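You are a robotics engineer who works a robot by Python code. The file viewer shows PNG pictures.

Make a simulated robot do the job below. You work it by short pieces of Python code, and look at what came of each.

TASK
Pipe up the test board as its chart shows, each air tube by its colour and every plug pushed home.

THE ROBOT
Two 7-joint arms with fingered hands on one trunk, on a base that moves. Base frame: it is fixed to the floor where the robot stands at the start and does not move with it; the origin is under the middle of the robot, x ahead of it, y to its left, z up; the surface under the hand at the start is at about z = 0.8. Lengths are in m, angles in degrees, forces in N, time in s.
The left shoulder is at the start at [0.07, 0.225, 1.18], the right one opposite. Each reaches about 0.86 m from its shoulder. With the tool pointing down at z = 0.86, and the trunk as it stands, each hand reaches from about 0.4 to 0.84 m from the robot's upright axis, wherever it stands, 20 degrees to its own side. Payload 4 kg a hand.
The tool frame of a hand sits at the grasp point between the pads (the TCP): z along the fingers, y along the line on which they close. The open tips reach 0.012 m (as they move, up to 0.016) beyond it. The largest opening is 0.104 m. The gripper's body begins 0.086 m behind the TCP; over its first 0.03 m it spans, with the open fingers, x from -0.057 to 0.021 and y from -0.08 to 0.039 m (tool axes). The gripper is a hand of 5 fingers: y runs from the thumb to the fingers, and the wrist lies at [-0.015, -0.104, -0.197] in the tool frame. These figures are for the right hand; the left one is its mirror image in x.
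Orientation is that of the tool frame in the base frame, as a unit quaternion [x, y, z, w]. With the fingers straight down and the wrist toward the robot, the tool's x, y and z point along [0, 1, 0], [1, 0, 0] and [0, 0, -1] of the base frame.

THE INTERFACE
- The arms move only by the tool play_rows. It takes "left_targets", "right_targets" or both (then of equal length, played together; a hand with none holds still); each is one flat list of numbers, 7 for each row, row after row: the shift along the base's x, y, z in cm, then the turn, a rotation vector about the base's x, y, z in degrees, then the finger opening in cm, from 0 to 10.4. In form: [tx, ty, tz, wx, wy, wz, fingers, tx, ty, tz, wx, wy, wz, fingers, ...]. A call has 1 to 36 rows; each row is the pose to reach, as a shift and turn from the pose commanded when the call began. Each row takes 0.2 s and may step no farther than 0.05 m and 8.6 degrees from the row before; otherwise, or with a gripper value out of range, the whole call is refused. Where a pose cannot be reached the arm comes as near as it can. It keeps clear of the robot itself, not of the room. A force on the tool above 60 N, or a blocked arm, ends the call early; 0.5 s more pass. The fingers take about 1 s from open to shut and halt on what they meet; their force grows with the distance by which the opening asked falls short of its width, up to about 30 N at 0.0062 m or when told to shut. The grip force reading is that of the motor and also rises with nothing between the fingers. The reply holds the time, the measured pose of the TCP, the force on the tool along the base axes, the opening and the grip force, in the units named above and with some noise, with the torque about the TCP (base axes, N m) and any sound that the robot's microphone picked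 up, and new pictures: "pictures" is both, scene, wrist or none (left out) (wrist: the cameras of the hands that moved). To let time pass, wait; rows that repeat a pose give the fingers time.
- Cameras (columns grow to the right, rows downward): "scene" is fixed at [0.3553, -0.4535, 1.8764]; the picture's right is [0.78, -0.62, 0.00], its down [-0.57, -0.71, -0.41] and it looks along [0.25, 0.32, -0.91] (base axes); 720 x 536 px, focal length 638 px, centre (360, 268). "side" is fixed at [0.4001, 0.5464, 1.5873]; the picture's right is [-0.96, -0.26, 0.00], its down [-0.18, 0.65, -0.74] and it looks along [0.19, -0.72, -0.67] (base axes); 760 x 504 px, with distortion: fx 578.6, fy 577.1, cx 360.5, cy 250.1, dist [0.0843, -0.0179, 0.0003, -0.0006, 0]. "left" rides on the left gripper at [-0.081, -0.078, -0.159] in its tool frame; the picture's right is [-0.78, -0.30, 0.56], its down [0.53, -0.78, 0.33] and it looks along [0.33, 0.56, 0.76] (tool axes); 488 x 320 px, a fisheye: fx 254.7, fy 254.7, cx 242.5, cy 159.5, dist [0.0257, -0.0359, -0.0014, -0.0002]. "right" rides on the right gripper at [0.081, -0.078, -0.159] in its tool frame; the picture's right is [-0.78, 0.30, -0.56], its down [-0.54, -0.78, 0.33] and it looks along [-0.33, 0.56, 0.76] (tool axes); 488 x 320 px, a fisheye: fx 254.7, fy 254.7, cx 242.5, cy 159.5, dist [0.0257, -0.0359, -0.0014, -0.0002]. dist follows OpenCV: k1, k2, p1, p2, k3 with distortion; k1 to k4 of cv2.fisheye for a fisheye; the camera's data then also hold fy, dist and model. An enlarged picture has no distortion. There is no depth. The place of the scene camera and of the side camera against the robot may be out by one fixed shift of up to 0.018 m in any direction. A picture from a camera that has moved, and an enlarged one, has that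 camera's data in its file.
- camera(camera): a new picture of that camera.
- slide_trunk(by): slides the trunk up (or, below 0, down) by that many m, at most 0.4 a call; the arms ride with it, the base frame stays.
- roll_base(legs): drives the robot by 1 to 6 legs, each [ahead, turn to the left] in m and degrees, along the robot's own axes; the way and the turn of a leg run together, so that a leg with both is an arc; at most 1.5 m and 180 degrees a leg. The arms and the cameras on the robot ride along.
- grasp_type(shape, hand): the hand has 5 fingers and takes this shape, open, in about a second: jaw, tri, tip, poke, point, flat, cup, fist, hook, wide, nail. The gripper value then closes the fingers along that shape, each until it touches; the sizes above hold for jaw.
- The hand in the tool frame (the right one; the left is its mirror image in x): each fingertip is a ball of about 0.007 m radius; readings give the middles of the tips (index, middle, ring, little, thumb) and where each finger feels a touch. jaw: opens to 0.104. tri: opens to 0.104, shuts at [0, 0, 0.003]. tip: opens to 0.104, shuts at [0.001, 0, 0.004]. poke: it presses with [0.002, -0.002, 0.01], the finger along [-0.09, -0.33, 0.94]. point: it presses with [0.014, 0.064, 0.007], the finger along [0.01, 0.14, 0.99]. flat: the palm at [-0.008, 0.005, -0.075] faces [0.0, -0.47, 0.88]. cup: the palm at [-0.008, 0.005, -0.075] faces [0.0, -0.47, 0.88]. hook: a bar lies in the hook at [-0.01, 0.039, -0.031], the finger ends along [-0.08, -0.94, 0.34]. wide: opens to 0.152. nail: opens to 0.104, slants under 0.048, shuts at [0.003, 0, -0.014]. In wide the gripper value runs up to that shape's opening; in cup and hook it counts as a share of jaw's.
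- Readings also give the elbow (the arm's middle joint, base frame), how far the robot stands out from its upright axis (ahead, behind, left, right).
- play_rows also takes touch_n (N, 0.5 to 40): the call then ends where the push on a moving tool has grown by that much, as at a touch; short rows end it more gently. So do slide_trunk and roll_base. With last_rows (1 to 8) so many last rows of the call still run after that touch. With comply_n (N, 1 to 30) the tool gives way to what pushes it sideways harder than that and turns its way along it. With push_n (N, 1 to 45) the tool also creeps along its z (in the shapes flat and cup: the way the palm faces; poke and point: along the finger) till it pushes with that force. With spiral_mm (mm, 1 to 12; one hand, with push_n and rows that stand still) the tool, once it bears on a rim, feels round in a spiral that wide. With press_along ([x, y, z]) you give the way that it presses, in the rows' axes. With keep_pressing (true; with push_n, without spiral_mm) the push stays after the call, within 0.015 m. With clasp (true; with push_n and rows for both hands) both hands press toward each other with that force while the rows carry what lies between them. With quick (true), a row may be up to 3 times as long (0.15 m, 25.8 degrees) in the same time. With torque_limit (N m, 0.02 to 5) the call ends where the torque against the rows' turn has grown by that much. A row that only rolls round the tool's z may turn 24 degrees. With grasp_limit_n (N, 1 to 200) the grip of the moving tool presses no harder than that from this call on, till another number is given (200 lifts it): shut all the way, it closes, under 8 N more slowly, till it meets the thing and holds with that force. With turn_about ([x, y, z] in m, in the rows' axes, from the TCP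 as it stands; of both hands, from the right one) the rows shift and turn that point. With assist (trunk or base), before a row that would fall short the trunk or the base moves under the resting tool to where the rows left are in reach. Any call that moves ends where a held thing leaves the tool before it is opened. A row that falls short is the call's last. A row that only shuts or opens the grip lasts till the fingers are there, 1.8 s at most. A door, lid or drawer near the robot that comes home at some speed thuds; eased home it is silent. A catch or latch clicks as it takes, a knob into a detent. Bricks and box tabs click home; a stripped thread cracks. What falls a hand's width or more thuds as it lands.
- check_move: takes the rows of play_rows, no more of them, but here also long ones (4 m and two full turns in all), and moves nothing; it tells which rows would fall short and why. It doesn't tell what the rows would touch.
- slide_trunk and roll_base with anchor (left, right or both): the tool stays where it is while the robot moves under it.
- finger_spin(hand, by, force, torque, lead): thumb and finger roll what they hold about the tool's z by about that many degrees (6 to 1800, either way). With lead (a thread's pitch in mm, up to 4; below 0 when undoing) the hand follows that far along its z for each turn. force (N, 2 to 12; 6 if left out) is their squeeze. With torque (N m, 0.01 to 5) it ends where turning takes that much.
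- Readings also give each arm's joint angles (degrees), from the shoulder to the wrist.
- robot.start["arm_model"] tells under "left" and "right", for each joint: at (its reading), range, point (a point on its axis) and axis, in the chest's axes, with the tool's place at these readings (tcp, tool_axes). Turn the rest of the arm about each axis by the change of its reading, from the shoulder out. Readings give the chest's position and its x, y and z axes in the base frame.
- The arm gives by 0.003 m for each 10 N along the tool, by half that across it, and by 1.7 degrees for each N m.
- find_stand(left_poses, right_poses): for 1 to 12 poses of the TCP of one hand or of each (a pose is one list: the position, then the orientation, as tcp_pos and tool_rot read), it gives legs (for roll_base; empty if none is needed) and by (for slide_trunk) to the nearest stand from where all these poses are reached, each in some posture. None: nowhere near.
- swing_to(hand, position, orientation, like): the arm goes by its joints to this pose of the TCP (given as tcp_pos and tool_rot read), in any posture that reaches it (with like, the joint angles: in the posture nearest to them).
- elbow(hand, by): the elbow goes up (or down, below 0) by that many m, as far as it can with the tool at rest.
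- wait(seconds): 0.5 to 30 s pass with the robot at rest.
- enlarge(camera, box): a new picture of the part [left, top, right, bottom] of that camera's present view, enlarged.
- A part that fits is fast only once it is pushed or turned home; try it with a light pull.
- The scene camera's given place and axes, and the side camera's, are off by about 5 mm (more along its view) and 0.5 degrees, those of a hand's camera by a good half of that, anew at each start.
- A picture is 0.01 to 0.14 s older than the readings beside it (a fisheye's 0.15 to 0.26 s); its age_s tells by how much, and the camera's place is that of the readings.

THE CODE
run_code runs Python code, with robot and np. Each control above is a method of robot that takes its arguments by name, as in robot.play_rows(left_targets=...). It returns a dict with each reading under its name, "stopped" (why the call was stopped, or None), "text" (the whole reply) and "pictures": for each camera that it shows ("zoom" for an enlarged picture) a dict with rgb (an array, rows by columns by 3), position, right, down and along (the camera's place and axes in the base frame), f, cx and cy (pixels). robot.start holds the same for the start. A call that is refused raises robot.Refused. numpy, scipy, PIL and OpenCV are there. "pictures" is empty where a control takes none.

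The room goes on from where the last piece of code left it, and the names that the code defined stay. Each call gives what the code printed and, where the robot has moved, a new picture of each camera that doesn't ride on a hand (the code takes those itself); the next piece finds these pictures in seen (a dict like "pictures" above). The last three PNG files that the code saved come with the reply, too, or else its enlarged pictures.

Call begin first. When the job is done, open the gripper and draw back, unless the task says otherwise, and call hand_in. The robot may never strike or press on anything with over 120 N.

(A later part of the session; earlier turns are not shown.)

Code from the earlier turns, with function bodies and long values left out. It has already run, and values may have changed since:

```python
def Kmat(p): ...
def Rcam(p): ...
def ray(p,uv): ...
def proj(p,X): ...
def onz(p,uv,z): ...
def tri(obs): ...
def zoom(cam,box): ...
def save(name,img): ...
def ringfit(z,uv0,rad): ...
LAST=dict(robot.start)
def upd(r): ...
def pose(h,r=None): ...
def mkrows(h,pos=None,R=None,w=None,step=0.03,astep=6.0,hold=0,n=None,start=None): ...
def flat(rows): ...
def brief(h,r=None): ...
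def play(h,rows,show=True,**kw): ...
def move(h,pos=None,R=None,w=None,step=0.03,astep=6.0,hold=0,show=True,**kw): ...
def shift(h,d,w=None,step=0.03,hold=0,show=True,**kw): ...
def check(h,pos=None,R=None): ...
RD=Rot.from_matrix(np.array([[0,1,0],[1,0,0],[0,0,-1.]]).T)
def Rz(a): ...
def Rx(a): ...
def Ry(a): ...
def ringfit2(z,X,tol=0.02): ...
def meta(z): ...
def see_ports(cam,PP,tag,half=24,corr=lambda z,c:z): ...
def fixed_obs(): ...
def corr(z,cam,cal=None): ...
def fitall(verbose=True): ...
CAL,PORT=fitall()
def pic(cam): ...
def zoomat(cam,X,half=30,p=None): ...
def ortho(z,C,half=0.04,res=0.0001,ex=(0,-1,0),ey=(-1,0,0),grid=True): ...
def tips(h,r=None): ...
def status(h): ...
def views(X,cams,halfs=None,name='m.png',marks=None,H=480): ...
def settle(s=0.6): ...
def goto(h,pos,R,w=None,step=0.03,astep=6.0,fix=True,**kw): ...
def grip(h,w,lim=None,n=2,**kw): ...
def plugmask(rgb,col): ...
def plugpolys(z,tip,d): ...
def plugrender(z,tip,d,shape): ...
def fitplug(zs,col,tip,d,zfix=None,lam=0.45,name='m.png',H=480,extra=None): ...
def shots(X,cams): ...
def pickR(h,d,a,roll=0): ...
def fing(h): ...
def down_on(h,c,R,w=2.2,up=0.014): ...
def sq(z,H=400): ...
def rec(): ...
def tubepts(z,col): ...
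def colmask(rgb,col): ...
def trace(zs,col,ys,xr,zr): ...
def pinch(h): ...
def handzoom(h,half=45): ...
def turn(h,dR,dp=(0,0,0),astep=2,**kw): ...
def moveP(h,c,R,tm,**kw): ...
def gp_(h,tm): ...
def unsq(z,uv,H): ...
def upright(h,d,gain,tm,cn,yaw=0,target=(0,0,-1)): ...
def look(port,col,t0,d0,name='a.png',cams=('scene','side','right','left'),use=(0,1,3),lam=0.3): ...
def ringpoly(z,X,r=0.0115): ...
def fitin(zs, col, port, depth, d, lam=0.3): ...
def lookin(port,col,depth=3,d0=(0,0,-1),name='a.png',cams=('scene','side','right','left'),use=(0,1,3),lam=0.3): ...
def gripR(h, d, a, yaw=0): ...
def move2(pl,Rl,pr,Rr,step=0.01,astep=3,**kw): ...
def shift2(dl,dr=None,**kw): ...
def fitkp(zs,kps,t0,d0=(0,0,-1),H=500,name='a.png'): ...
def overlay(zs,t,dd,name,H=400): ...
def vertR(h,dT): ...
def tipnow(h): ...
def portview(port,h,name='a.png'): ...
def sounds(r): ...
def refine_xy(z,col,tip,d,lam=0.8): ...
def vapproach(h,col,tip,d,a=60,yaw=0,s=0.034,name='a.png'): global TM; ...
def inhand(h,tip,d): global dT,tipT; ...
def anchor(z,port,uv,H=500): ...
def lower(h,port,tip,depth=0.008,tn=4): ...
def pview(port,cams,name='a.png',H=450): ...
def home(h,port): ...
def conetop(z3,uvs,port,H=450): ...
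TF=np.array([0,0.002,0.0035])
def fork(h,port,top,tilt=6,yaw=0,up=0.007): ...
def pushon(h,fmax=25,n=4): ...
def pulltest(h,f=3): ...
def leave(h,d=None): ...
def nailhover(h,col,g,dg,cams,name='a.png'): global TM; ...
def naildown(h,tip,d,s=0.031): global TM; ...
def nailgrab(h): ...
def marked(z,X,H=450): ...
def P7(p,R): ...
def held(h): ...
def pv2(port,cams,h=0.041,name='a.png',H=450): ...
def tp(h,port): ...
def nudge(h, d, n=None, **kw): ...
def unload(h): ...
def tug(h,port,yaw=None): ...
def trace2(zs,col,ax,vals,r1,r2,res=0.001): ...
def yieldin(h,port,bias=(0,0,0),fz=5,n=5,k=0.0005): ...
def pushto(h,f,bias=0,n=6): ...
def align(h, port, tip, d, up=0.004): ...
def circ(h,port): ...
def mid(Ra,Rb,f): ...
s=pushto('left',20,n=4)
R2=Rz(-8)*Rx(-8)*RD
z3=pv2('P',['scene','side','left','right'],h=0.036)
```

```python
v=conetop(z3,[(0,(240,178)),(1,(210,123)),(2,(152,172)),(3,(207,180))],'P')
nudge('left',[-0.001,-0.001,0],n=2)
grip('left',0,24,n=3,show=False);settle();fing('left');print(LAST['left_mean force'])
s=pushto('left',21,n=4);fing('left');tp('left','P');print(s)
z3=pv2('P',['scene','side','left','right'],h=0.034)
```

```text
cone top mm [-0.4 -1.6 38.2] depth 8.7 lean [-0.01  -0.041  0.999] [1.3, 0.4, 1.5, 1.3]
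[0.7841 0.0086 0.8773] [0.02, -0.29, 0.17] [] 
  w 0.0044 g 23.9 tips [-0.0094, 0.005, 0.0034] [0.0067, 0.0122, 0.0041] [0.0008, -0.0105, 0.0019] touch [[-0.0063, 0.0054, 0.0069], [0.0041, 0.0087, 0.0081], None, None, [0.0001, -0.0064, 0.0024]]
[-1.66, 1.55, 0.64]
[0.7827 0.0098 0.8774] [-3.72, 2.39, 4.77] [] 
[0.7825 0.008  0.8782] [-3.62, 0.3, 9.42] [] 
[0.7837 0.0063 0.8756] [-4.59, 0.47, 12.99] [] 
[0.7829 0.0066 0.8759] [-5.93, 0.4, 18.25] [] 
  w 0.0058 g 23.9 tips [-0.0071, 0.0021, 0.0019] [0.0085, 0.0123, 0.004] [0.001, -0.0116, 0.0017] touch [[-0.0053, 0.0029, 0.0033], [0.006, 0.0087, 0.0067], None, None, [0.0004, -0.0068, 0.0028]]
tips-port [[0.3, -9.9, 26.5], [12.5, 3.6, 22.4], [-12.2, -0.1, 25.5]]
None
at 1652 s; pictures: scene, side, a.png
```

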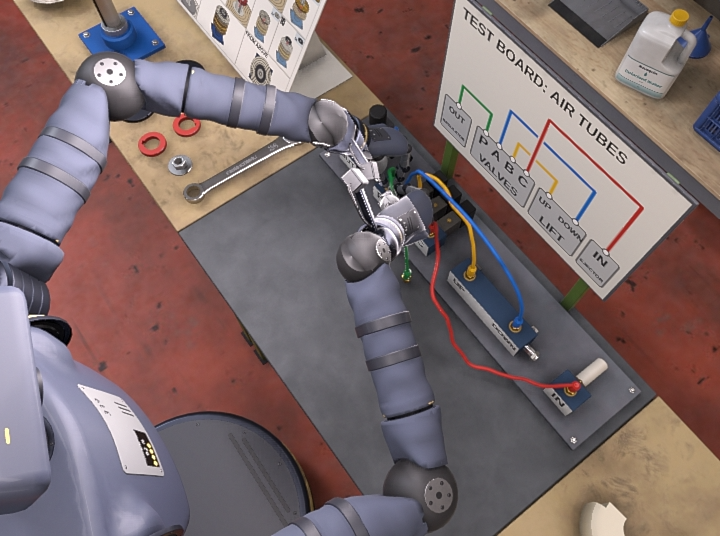

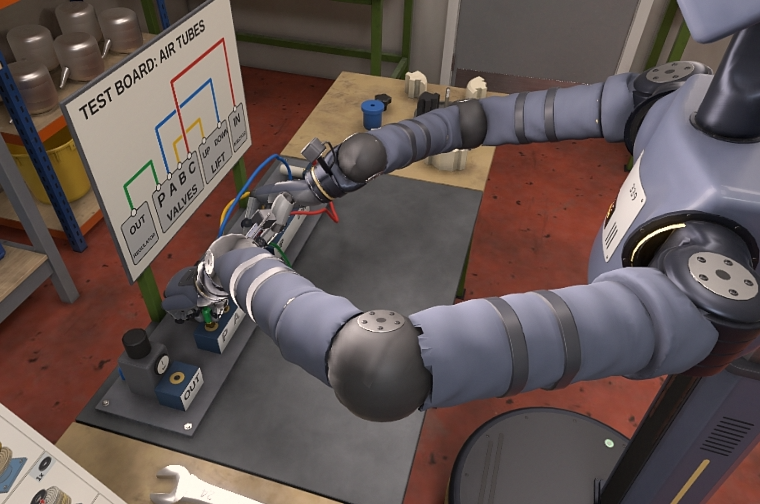

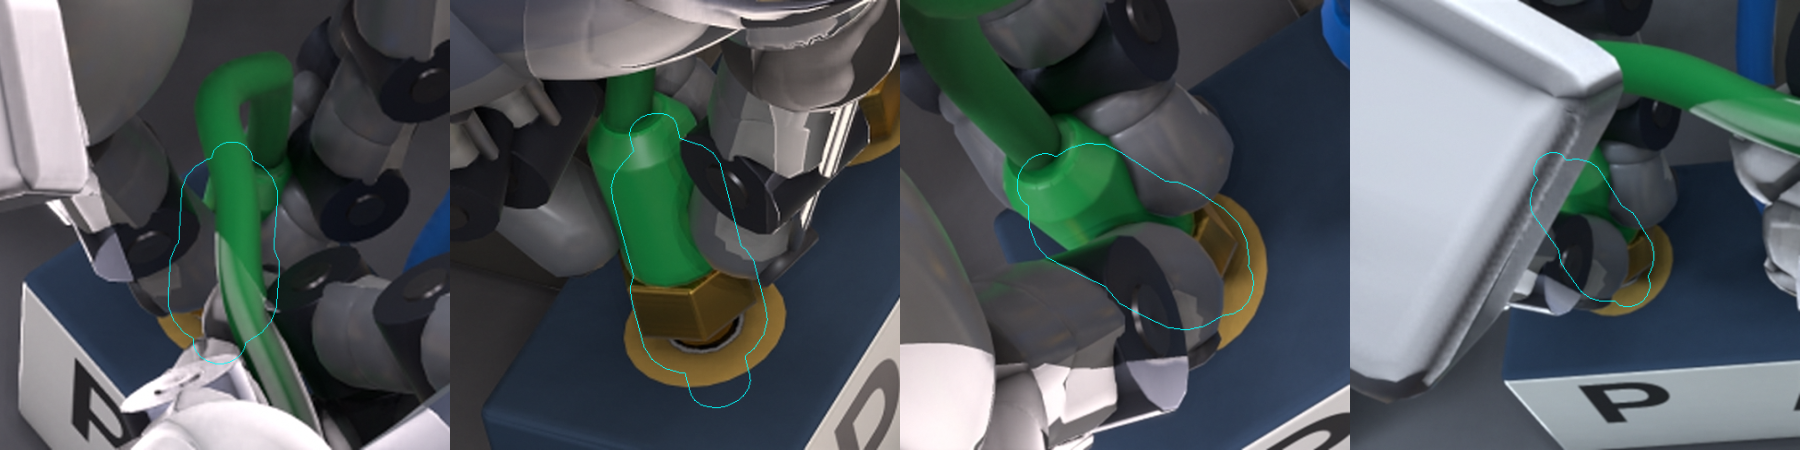

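```python
for i in range(3):
    s=nudge('left',[-0.0015,0,0],n=2)
    if s or LAST['left_mean force'][0]>-1.2: break
fing('left');tp('left','P')
z3=pv2('P',['scene','side','left','right'],h=0.034)
```

```text
[0.7824 0.0066 0.8759] [-2.06, 1.08, 18.38] [] 
[0.7826 0.0075 0.8762] [-1.56, 1.08, 18.12] [] 
[0.7818 0.006  0.8768] [1.75, 0.99, 17.29] [] 
  w 0.0059 g 23.9 tips [-0.0071, 0.0021, 0.0019] [0.0085, 0.0123, 0.004] [0.0011, -0.0104, 0.0018] touch [[-0.005, 0.0037, 0.004], [0.0051, 0.01, 0.0077], None, None, [-0.0001, -0.0065, 0.0028]]
tips-port [[-0.8, -10.5, 27.5], [11.5, 3.0, 23.4], [-12.0, -0.7, 26.2]]
at 1655 s; pictures: scene, side, a.png
```

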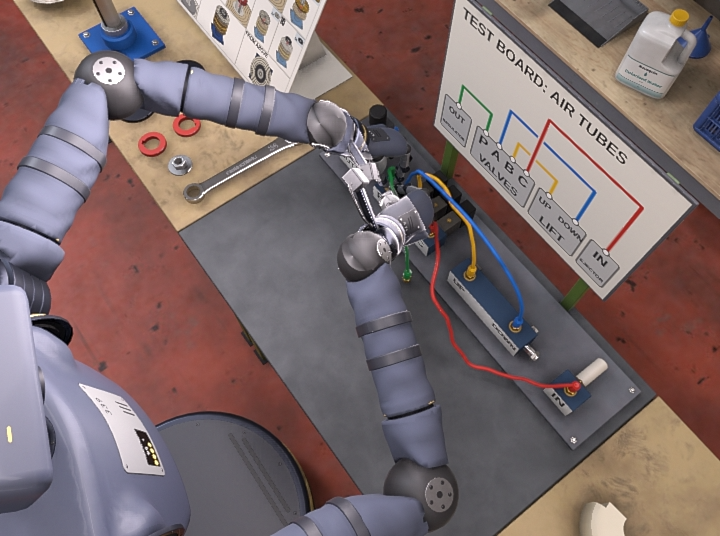

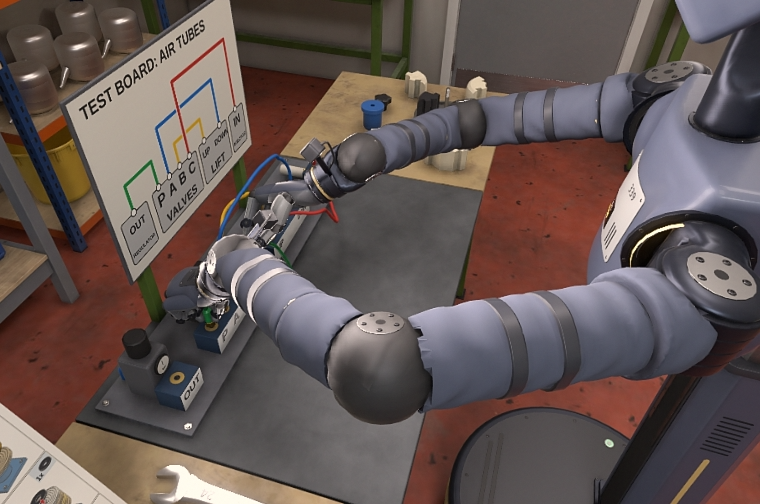

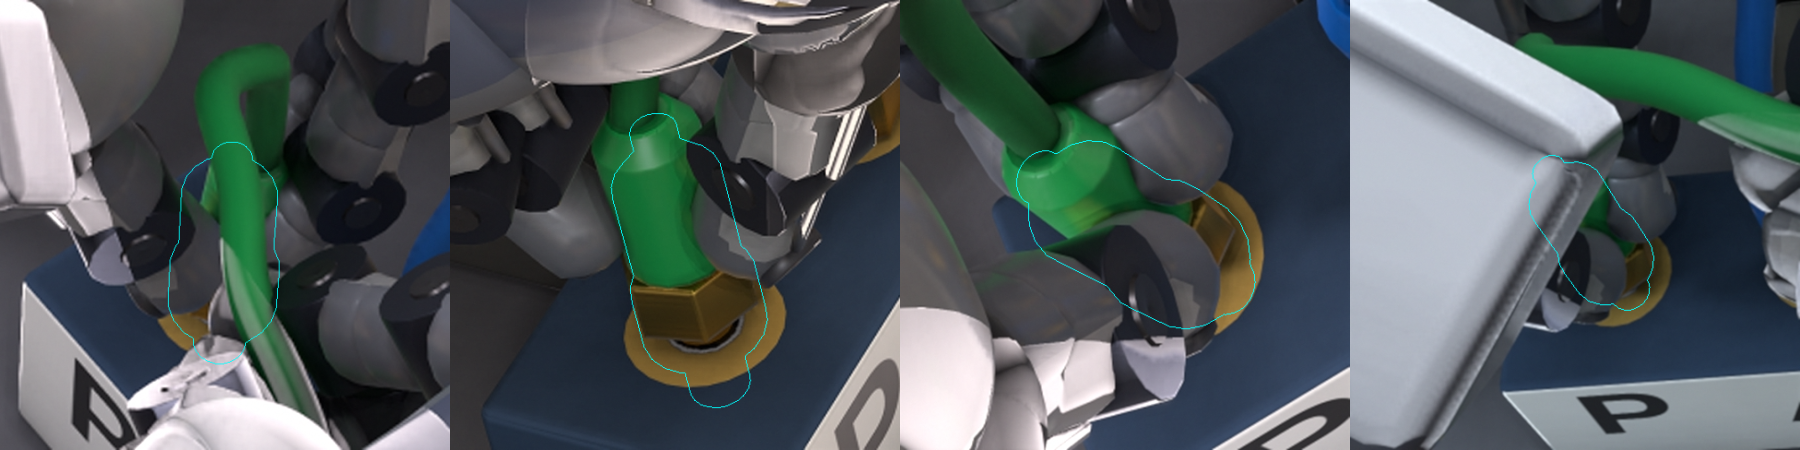

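```python
v=conetop(z3,[(1,(187,126)),(2,(140,151))],'P')
for i in range(2):
    s=nudge('left',[-0.001,0.001,0],n=2)
    if s: break
fing('left');tp('left','P')
z3=pv2('P',['scene','side','left','right'],h=0.034)
```

```text
cone top mm [ 3.1 -0.9 38. ] depth 8.8 lean [ 0.08  -0.024  0.996] [0.2, 0.2]
[0.7821 0.0065 0.8759] [2.95, -0.12, 17.03] [] 
[0.7817 0.0067 0.8759] [3.62, -1.63, 17.0] [] 
  w 0.0061 g 23.6 tips [-0.0068, 0.0043, 0.0027] [0.0096, 0.0128, 0.0049] [0.0011, -0.0104, 0.0018] touch [[-0.0046, 0.0048, 0.0056], [0.0059, 0.0102, 0.0078], None, None, [-0.0004, -0.005, 0.0024]]
tips-port [[1.3, -10.0, 25.8], [12.0, 4.6, 21.5], [-12.1, -0.0, 25.3]]
at 1658 s; pictures: scene, side, a.png
```

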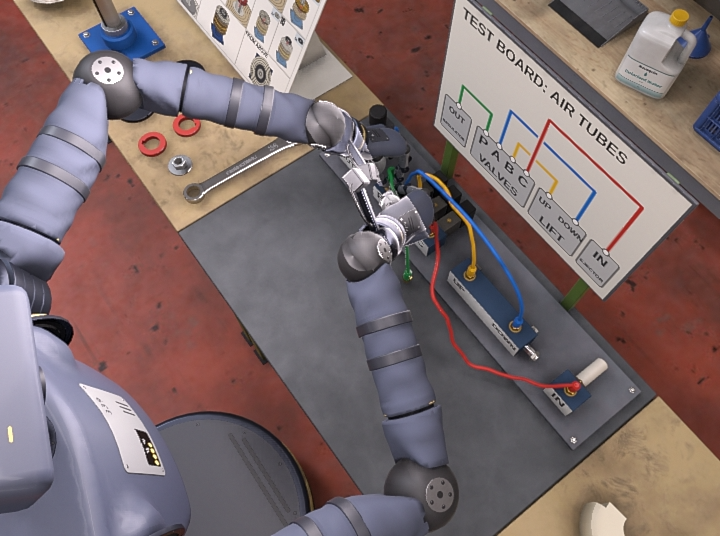

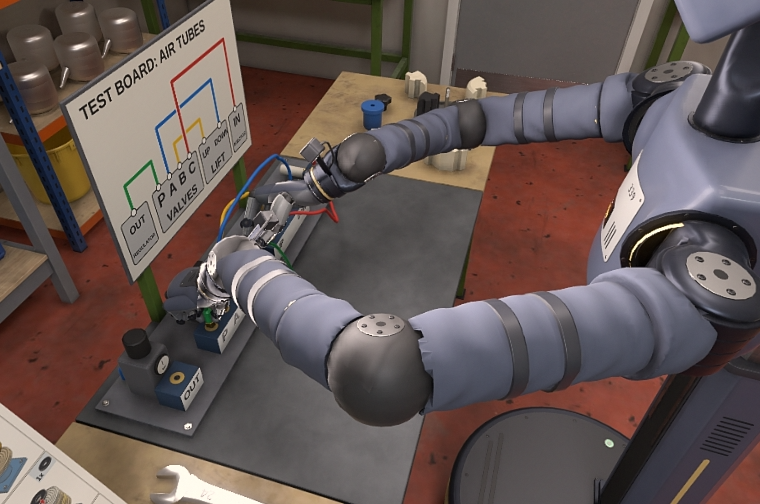

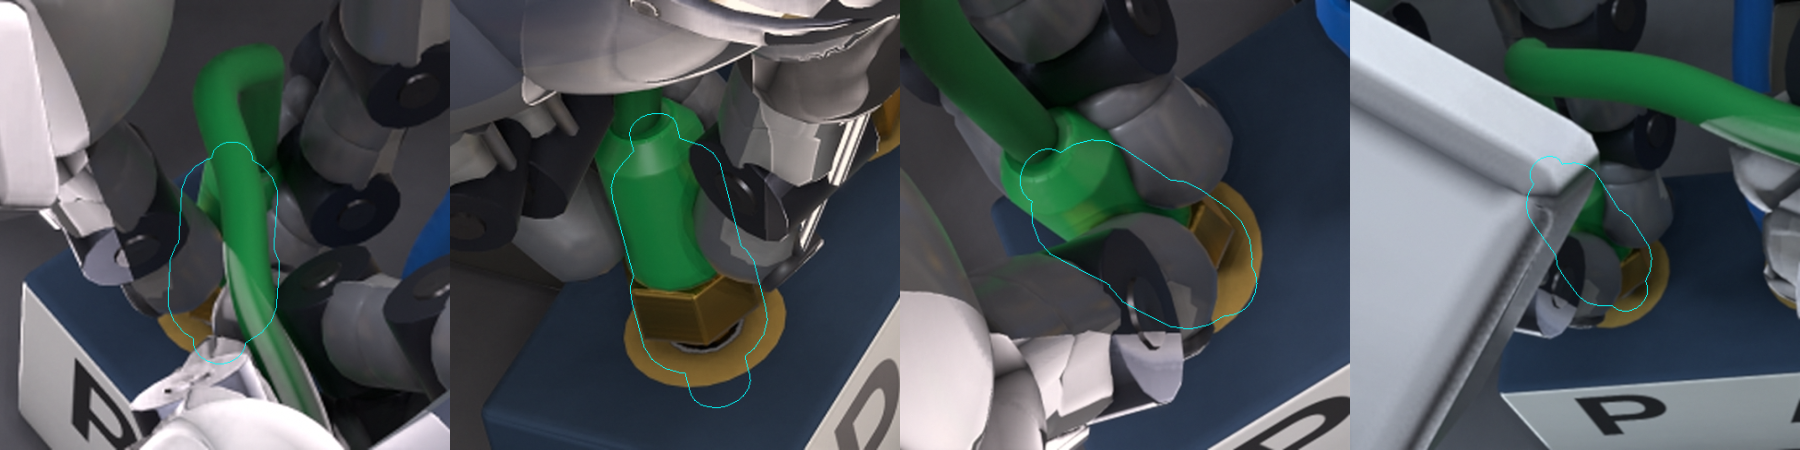

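```python
nudge('left',[0.002,-0.001,0.004],n=3);unload('left')
grip('left',1.8,200,n=3,show=False);settle()
RF=Rz(-14)*Rx(-5)*RD
goto('left',PORT['P']+[0,-0.001,0.045]-RF.apply(TF),RF,step=0.003,astep=1.5);tp('left','P')
z3=pv2('P',['scene','side','left','right'],h=0.038)
```

```text
[0.7819 0.0067 0.876 ] [2.04, -1.0, 11.92] [] 
[0.7744 0.0097 0.873 ] [-2.96, 0.38, 2.45] [] 
[0.7756 0.0122 0.8768] [-9.48, 3.17, 1.93] [] 
[0.7755 0.0123 0.877 ] [-8.85, 3.52, 0.02] [] 
left t 1671.8 p [0.7829 0.0089 0.8962] z [-0.02  -0.084 -0.996] y [ 0.97  -0.244  0.001] F [-0.1, -0.2, -0.2] T [0.01, -0.02, 0.03] w 0.0173 g 0.0 stop None
tips-port [[12.1, -13.2, 44.0], [16.9, 4.7, 42.8], [-17.6, 4.0, 45.6]]
at 1672 s; pictures: scene, side, a.png
```

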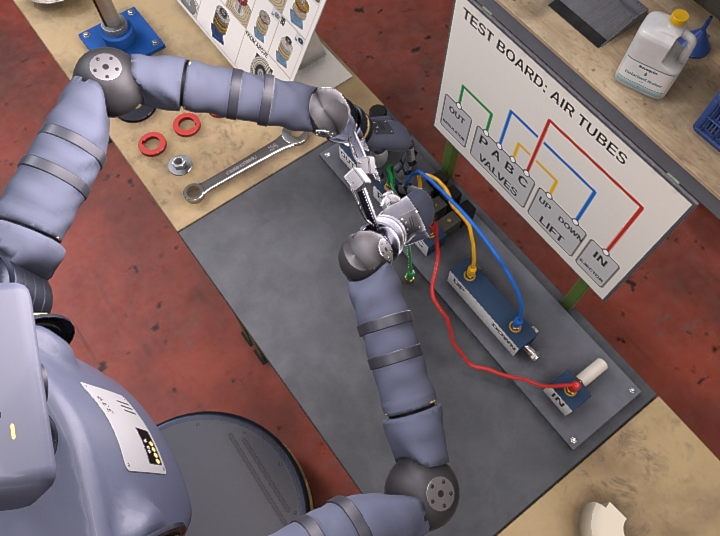

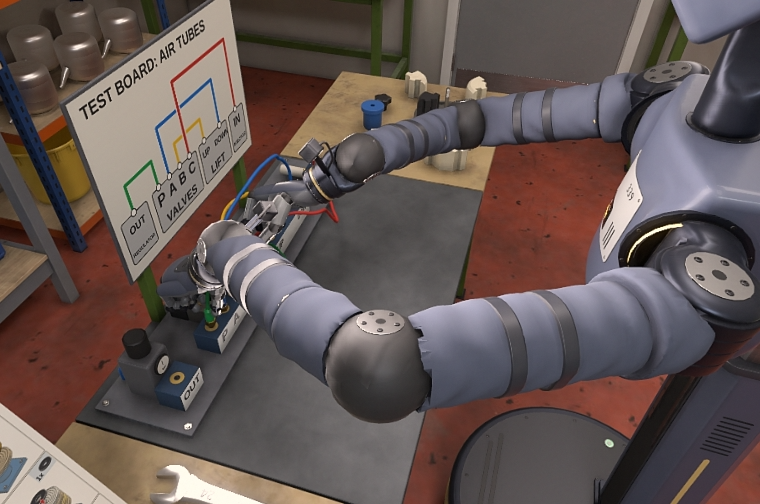

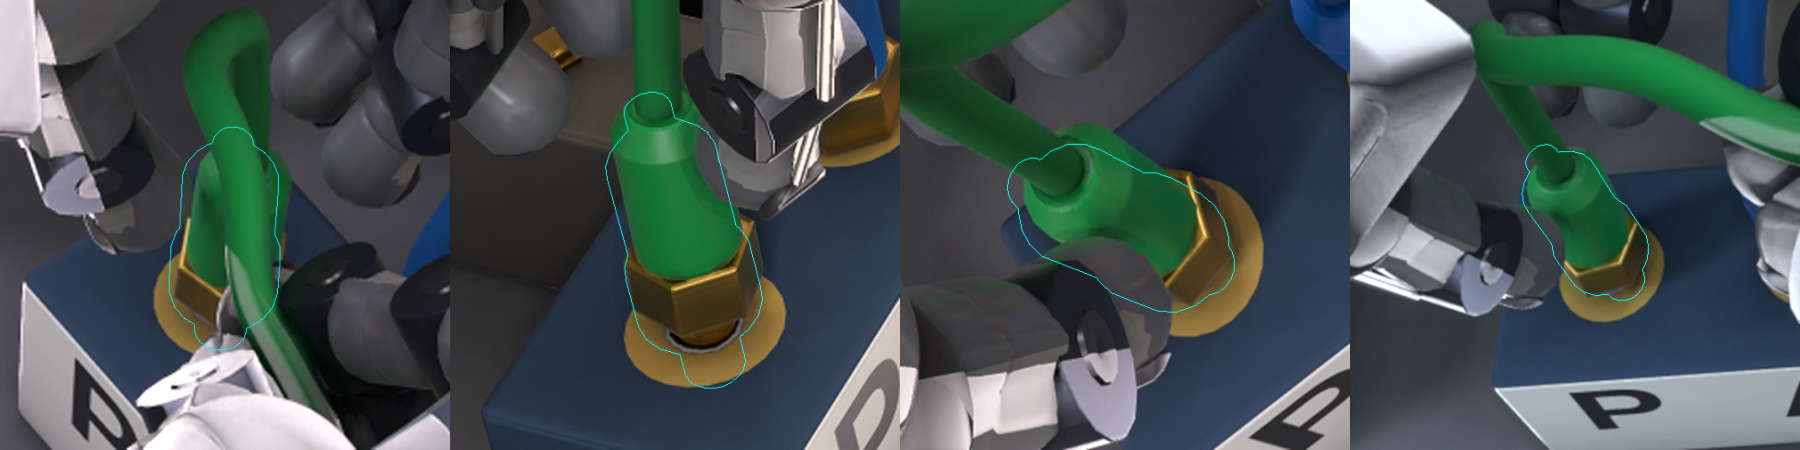

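```python
v=conetop(z3,[(0,(243,170)),(1,(208,108)),(2,(160,172)),(3,(207,172))],'P')
e=PORT['P']+[v[0],v[1],0.047]-gp_('left',TF);print(e*1000)
nudge('left',e)
grip('left',0.4,25,n=3,show=False);settle();tp('left','P');circ('left','P')
pushto('left',6);tp('left','P');circ('left','P')
z3=pv2('P',['scene','side','left','right'],h=0.038)
```

```text
cone top mm [-0.3 -2.6 40.1] depth 6.8 lean [-0.007 -0.064  0.998] [0.4, 0.6, 0.5, 1.1]
[-1.3759 -1.6617  2.7655]
[0.779  0.0079 0.8991] [0.0, -0.1, -0.13] [] 
tips-port [[5.1, -13.4, 44.9], [5.9, 4.9, 46.5], [-12.2, 1.1, 47.5]]
fork centre mm [-1.7 -3.9] radius 11.6
[0.7794 0.0077 0.9007] [-1.18, 0.66, 1.03] [] stopped in row 1 (left hand): the held thing left the tool; the commanded pose is now the measured one
[0.7799 0.0071 0.9004] [-0.83, 1.07, 6.55] [] 
tips-port [[3.4, -11.9, 49.2], [6.1, 4.7, 48.4], [-13.1, 0.4, 49.5]]
fork centre mm [-2.4 -2.4] radius 11.1
at 1678 s; pictures: scene, side, a.png
```

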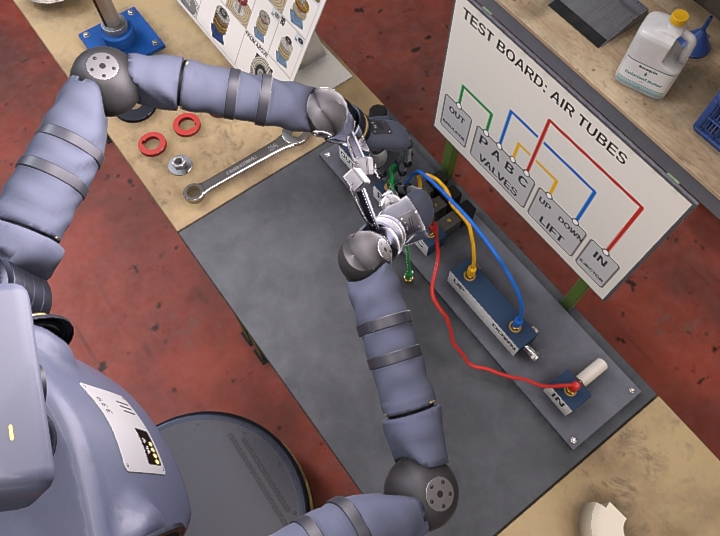

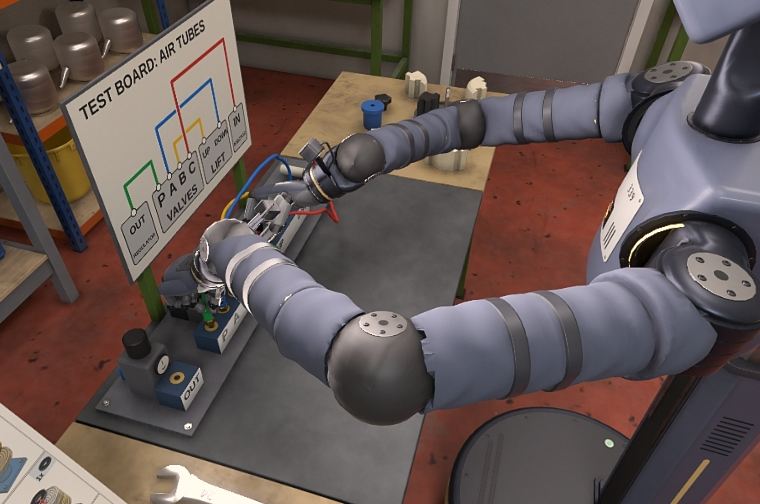

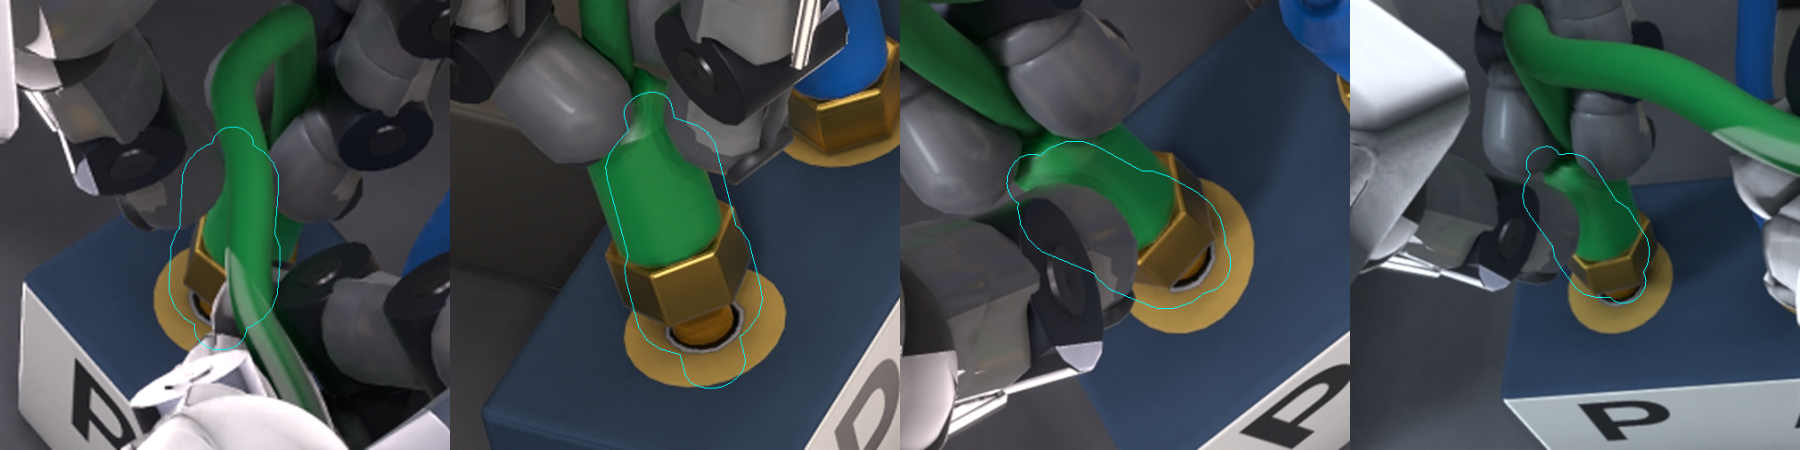

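```python
v=conetop(z3,[(1,(183,112)),(2,(127,158)),(3,(215,160))],'P')
for i in range(2): nudge('left',[-0.002,0,0],n=2)
tp('left','P');circ('left','P')
z3=pv2('P',['scene','side','left','right'],h=0.040)
```

```text
cone top mm [ 3.2 -1.5 39.5] depth 7.4 lean [ 0.081 -0.038  0.996] [0.4, 1.5, 1.6]
[0.7771 0.0079 0.9005] [-0.59, 1.97, 6.28] [] 
[0.7761 0.0079 0.9004] [-1.19, 1.55, 7.03] [] 
tips-port [[-0.0, -12.9, 48.9], [3.0, 5.0, 47.3], [-16.9, 1.2, 49.5]]
fork centre mm [-5.8 -2.8] radius 11.7
at 1681 s; pictures: scene, side, a.png
```

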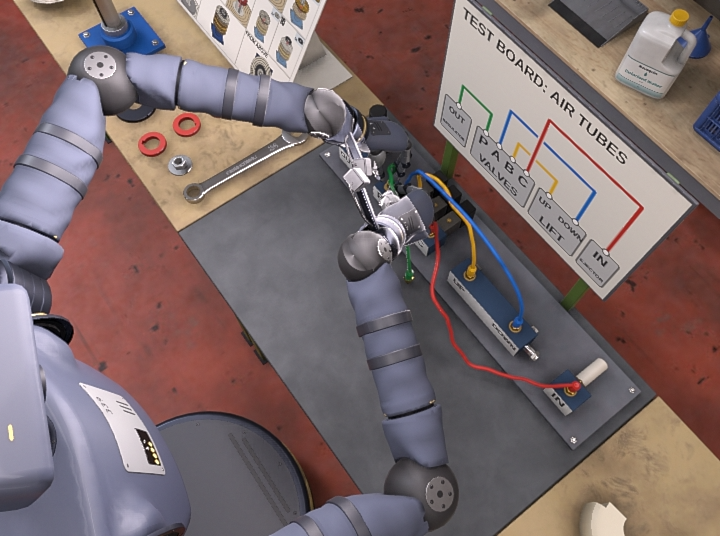

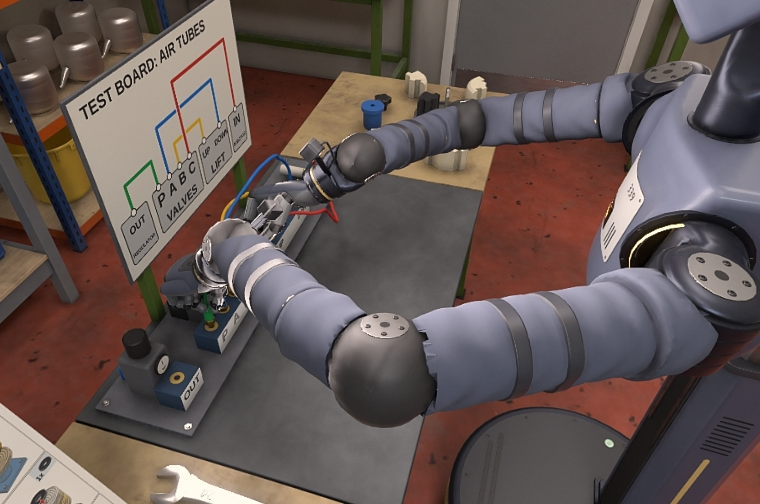

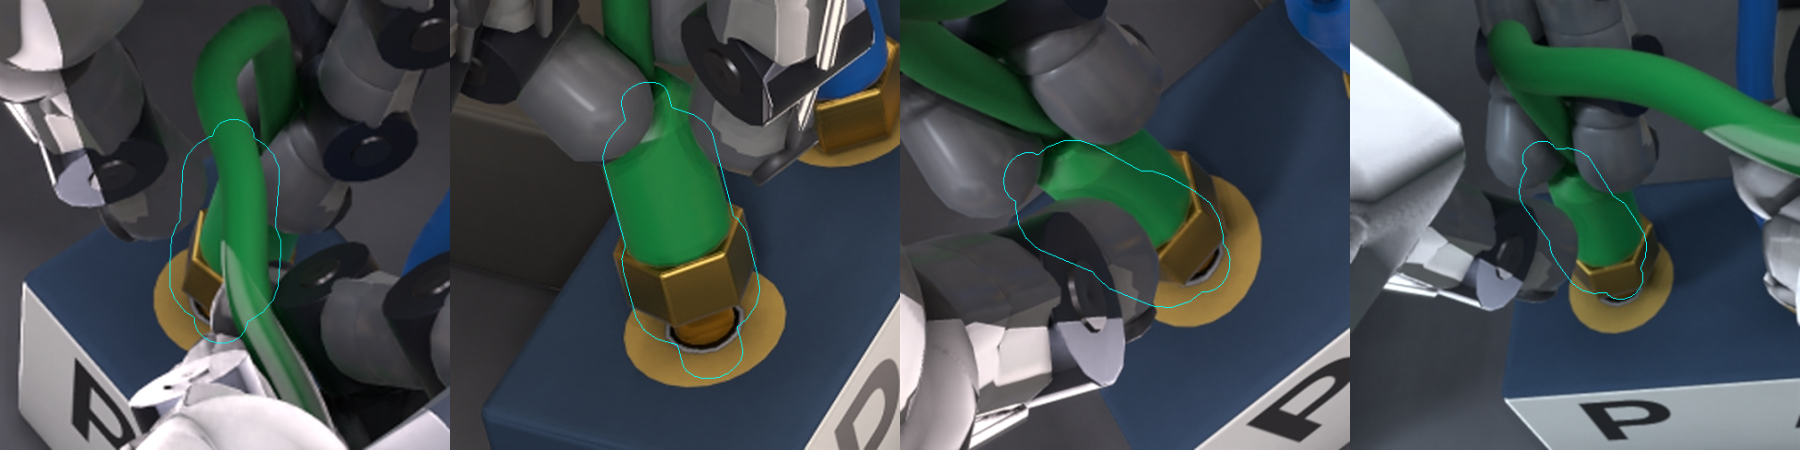

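```python
v=conetop(z3,[(1,(197,108)),(2,(150,148)),(3,(226,163))],'P')
v2=conetop(z3,[(1,(228,232)),(2,(250,198)),(3,(262,240))],'P')
print(LAST['right_mean force'],LAST['left_mean force'])
```

```text
cone top mm [ 2.9 -3.6 38.5] depth 8.2 lean [ 0.074 -0.094  0.993] [0.2, 1.6, 1.4]
cone top mm [ 1.7 -3.5 13.5] depth 32.9 lean [ 0.121 -0.25   0.961] [1.3, 1.4, 2.7]
[0.52, 0.29, -0.92] [-1.19, 1.55, 7.03]
at 1681 s; pictures: none, as the robot has not moved
```

```python
for i in range(2): nudge('left',[-0.001,0.002,-0.0003],n=2)
tp('left','P');circ('left','P')
z3=pv2('P',['scene','side','left','right'],h=0.040)
```

```text
[0.7759 0.0098 0.8997] [-0.52, 1.49, 7.14] [] 
[0.7736 0.0114 0.8985] [-0.47, 0.83, 5.8] [] 
tips-port [[-2.6, -8.2, 47.4], [2.4, 8.9, 46.3], [-19.4, 4.7, 47.6]]
fork centre mm [-7.7  2.6] radius 11.9
at 1684 s; pictures: scene, side, a.png
```

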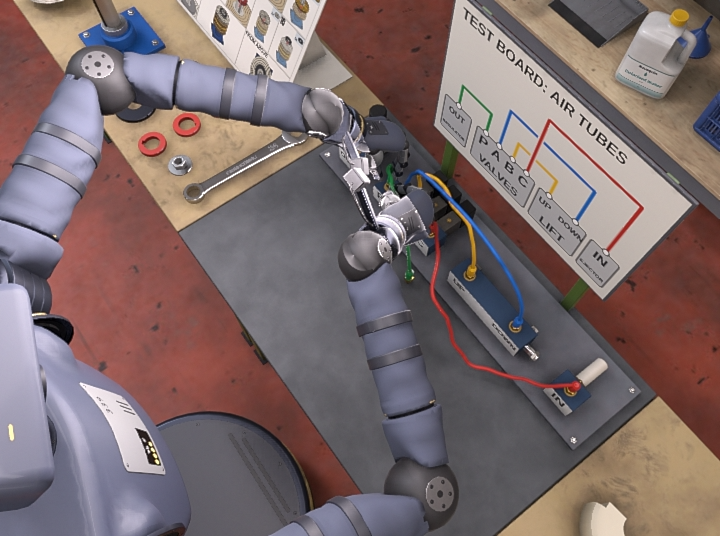

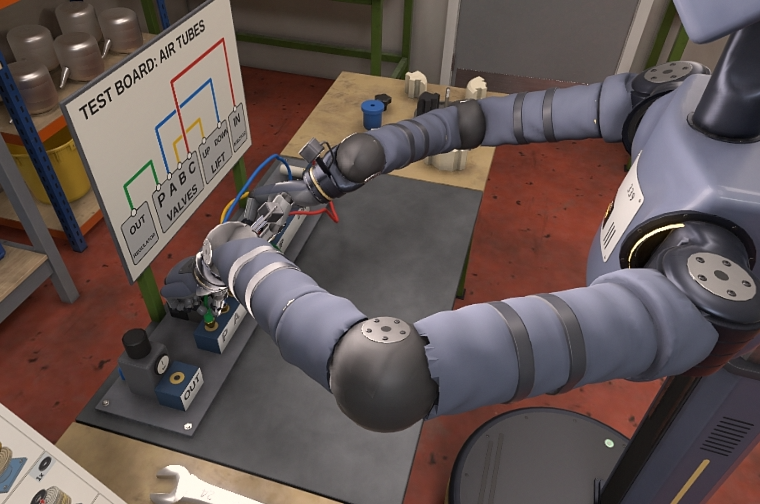

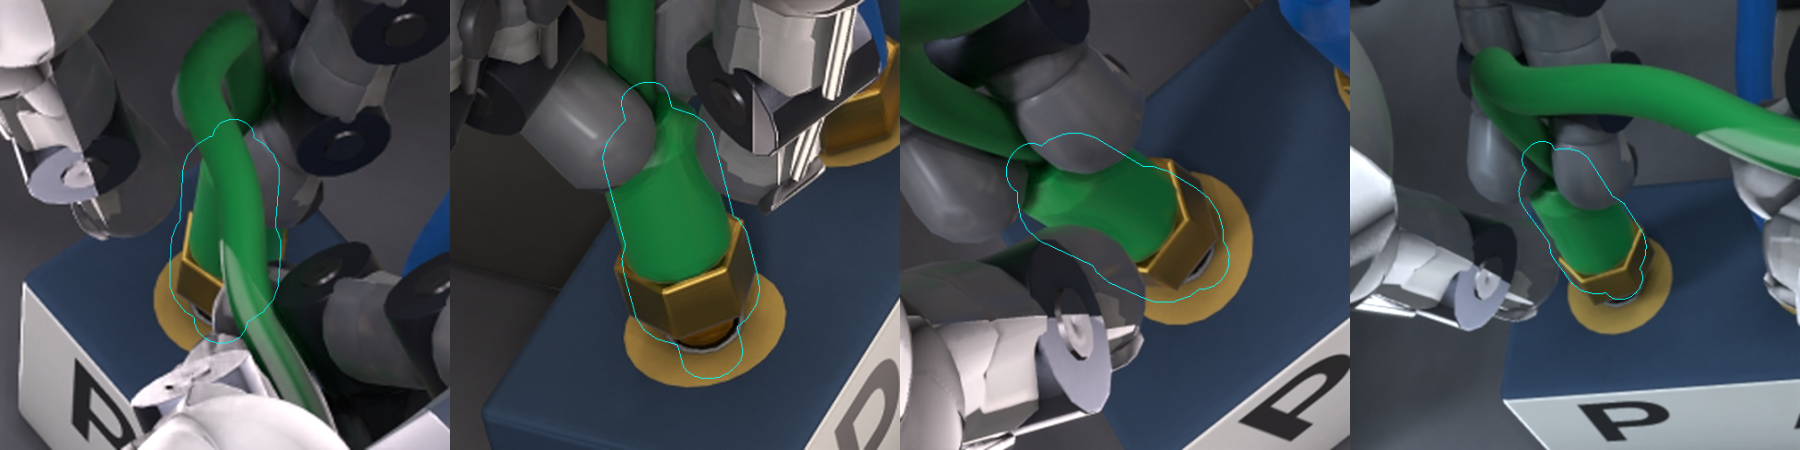

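```python
s=pushto('left',11.5,n=4);tp('left','P');circ('left','P');print(s)
z3=pv2('P',['scene','side','left','right'],h=0.038)
```

```text
[0.7749 0.0105 0.8982] [-1.22, 1.7, 9.23] [] 
[0.7734 0.0124 0.897 ] [-0.66, 1.25, 11.67] [] 
tips-port [[-3.6, -6.2, 45.6], [0.8, 9.5, 43.9], [-19.6, 5.7, 46.1]]
fork centre mm [-8.7  3.7] radius 11.1
None
at 1687 s; pictures: scene, side, a.png
```

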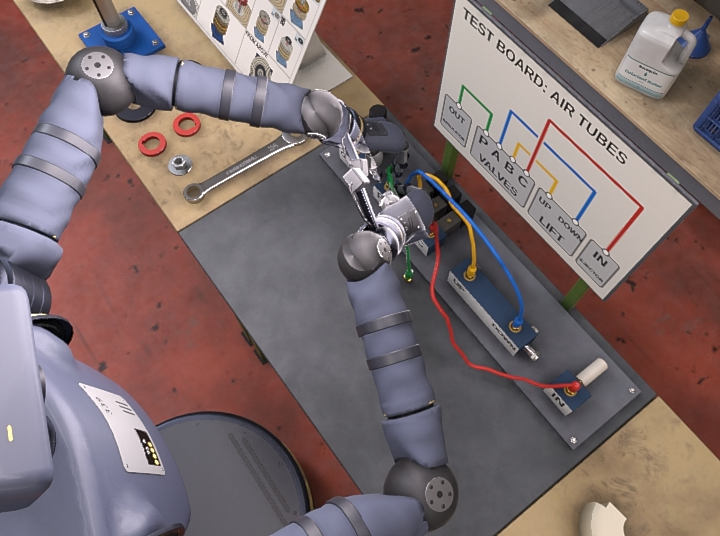

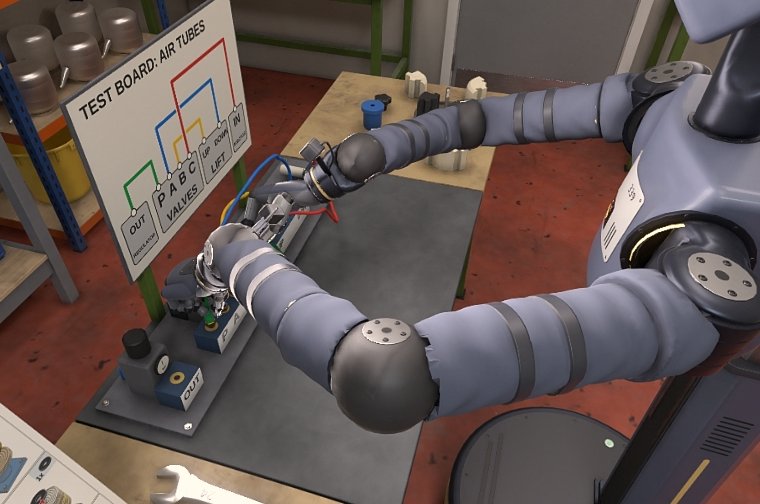

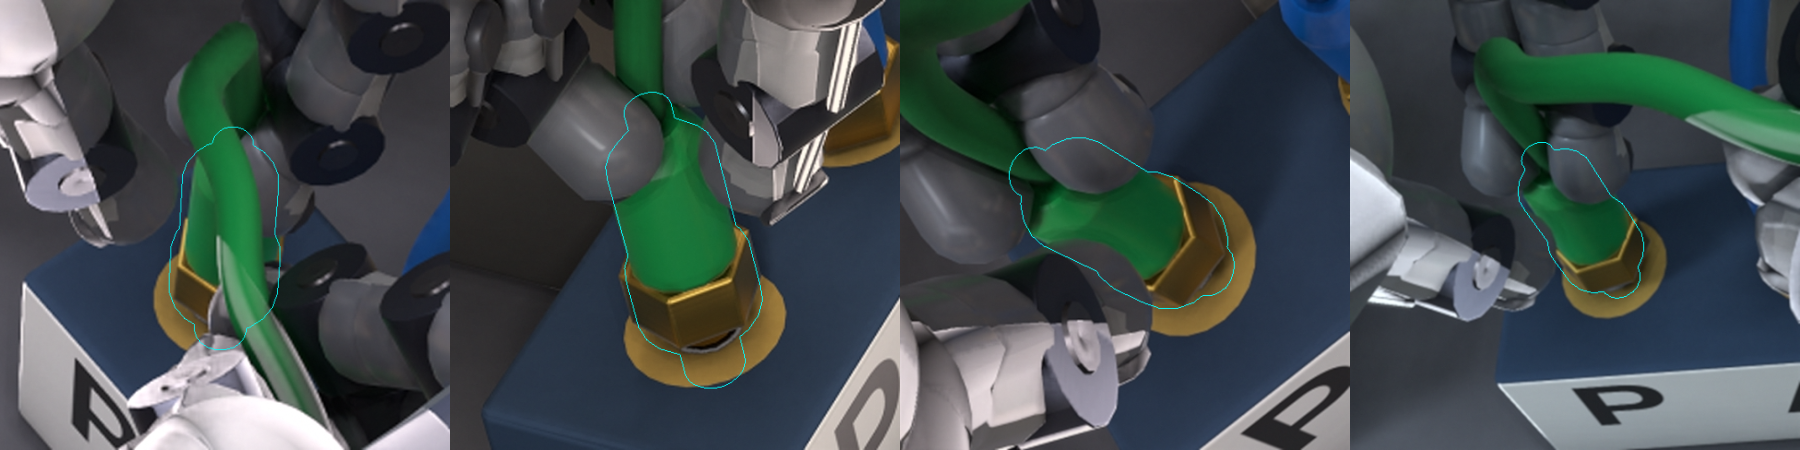

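```python
s=pushto('left',20,n=4);tp('left','P');circ('left','P');print(s)
z3=pv2('P',['scene','side','left','right'],h=0.034)
```

```text
[0.7738 0.0116 0.8962] [-0.72, 1.7, 15.09] [] 
[0.7737 0.0109 0.8924] [-2.49, 2.7, 15.61] ['heard: snap'] 
tips-port [[-3.8, -8.5, 40.6], [0.3, 8.0, 39.7], [-19.3, 4.2, 41.5]]
fork centre mm [-8.5  1.4] radius 11.1
['heard: snap']
at 1690 s; pictures: scene, side, a.png
```

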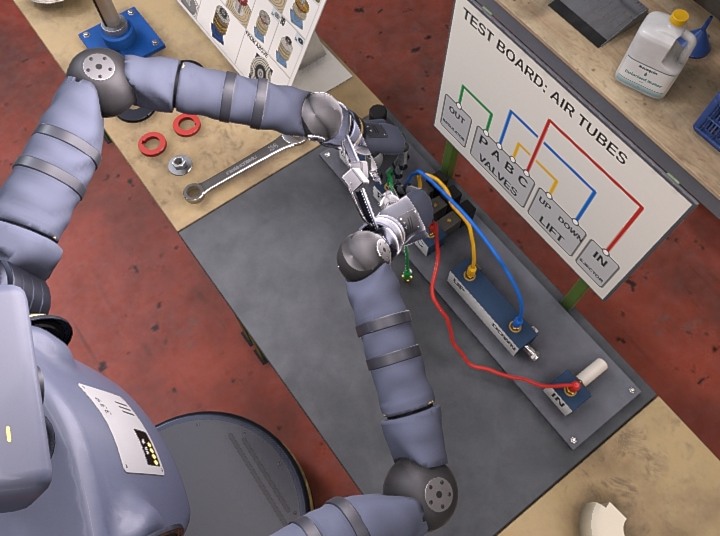

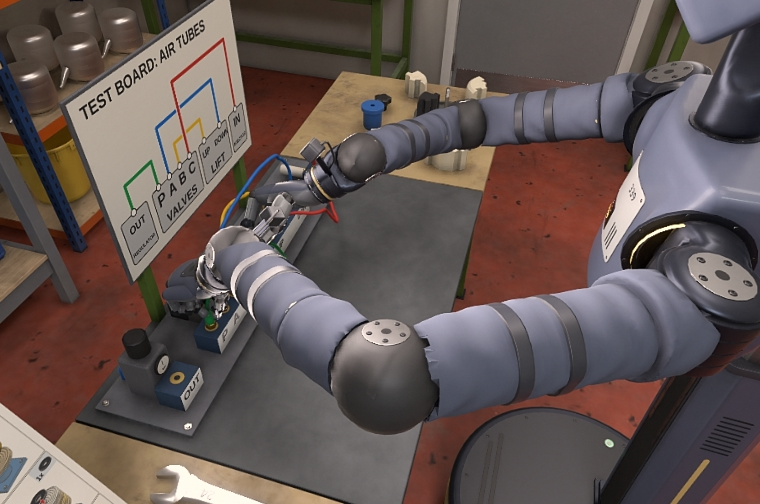

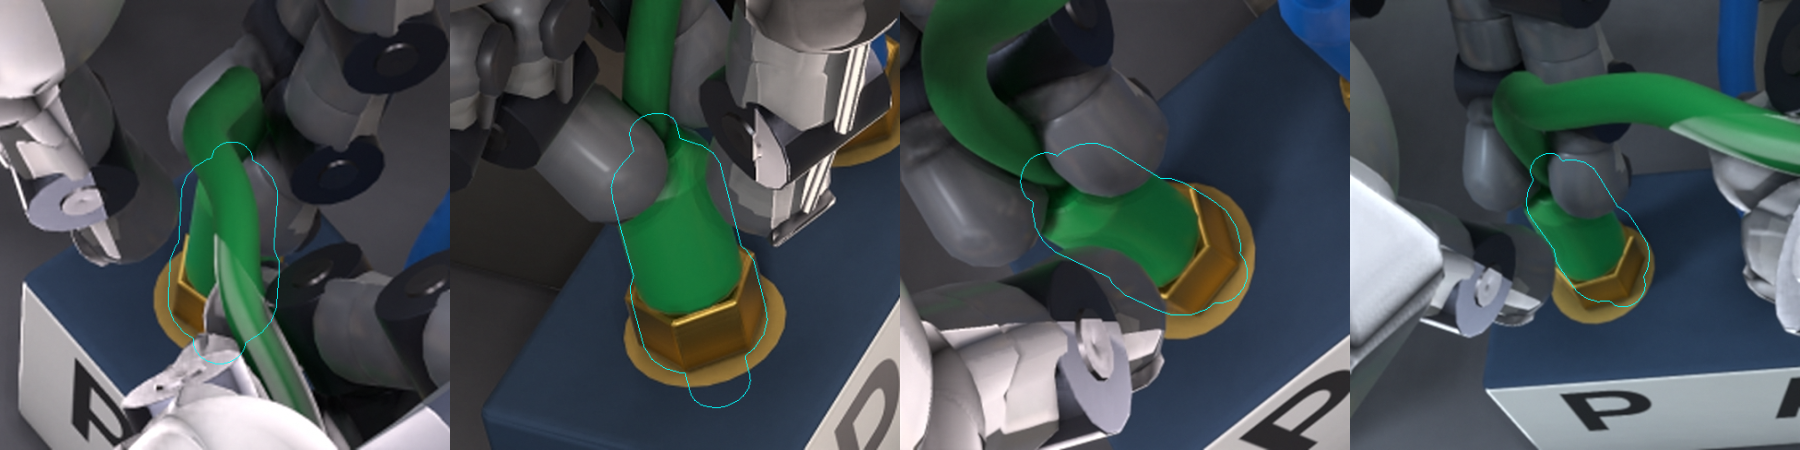

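```python
unload('left')
nudge('left',[0.006,0,0.002],n=3)
grip('left',2.4,200,n=3,show=False);settle();tp('left','P');print(LAST['left_mean force'],LAST['right_mean force'])
z3=pv2('P',['scene','side','left','right'],h=0.034)
```

```text
[0.7742 0.0113 0.893 ] [-3.67, 1.3, 6.41] [] 
[0.7743 0.0111 0.8943] [-1.31, 0.4, 0.08] [] 
[0.7773 0.0116 0.8943] [-4.01, -0.07, -4.06] [] 
tips-port [[8.3, -11.5, 42.2], [14.5, 6.4, 39.6], [-27.0, 7.5, 41.5]]
[0.22, 0.31, -0.02] [0.05, 0.1, -0.53]
at 1698 s; pictures: scene, side, a.png
```

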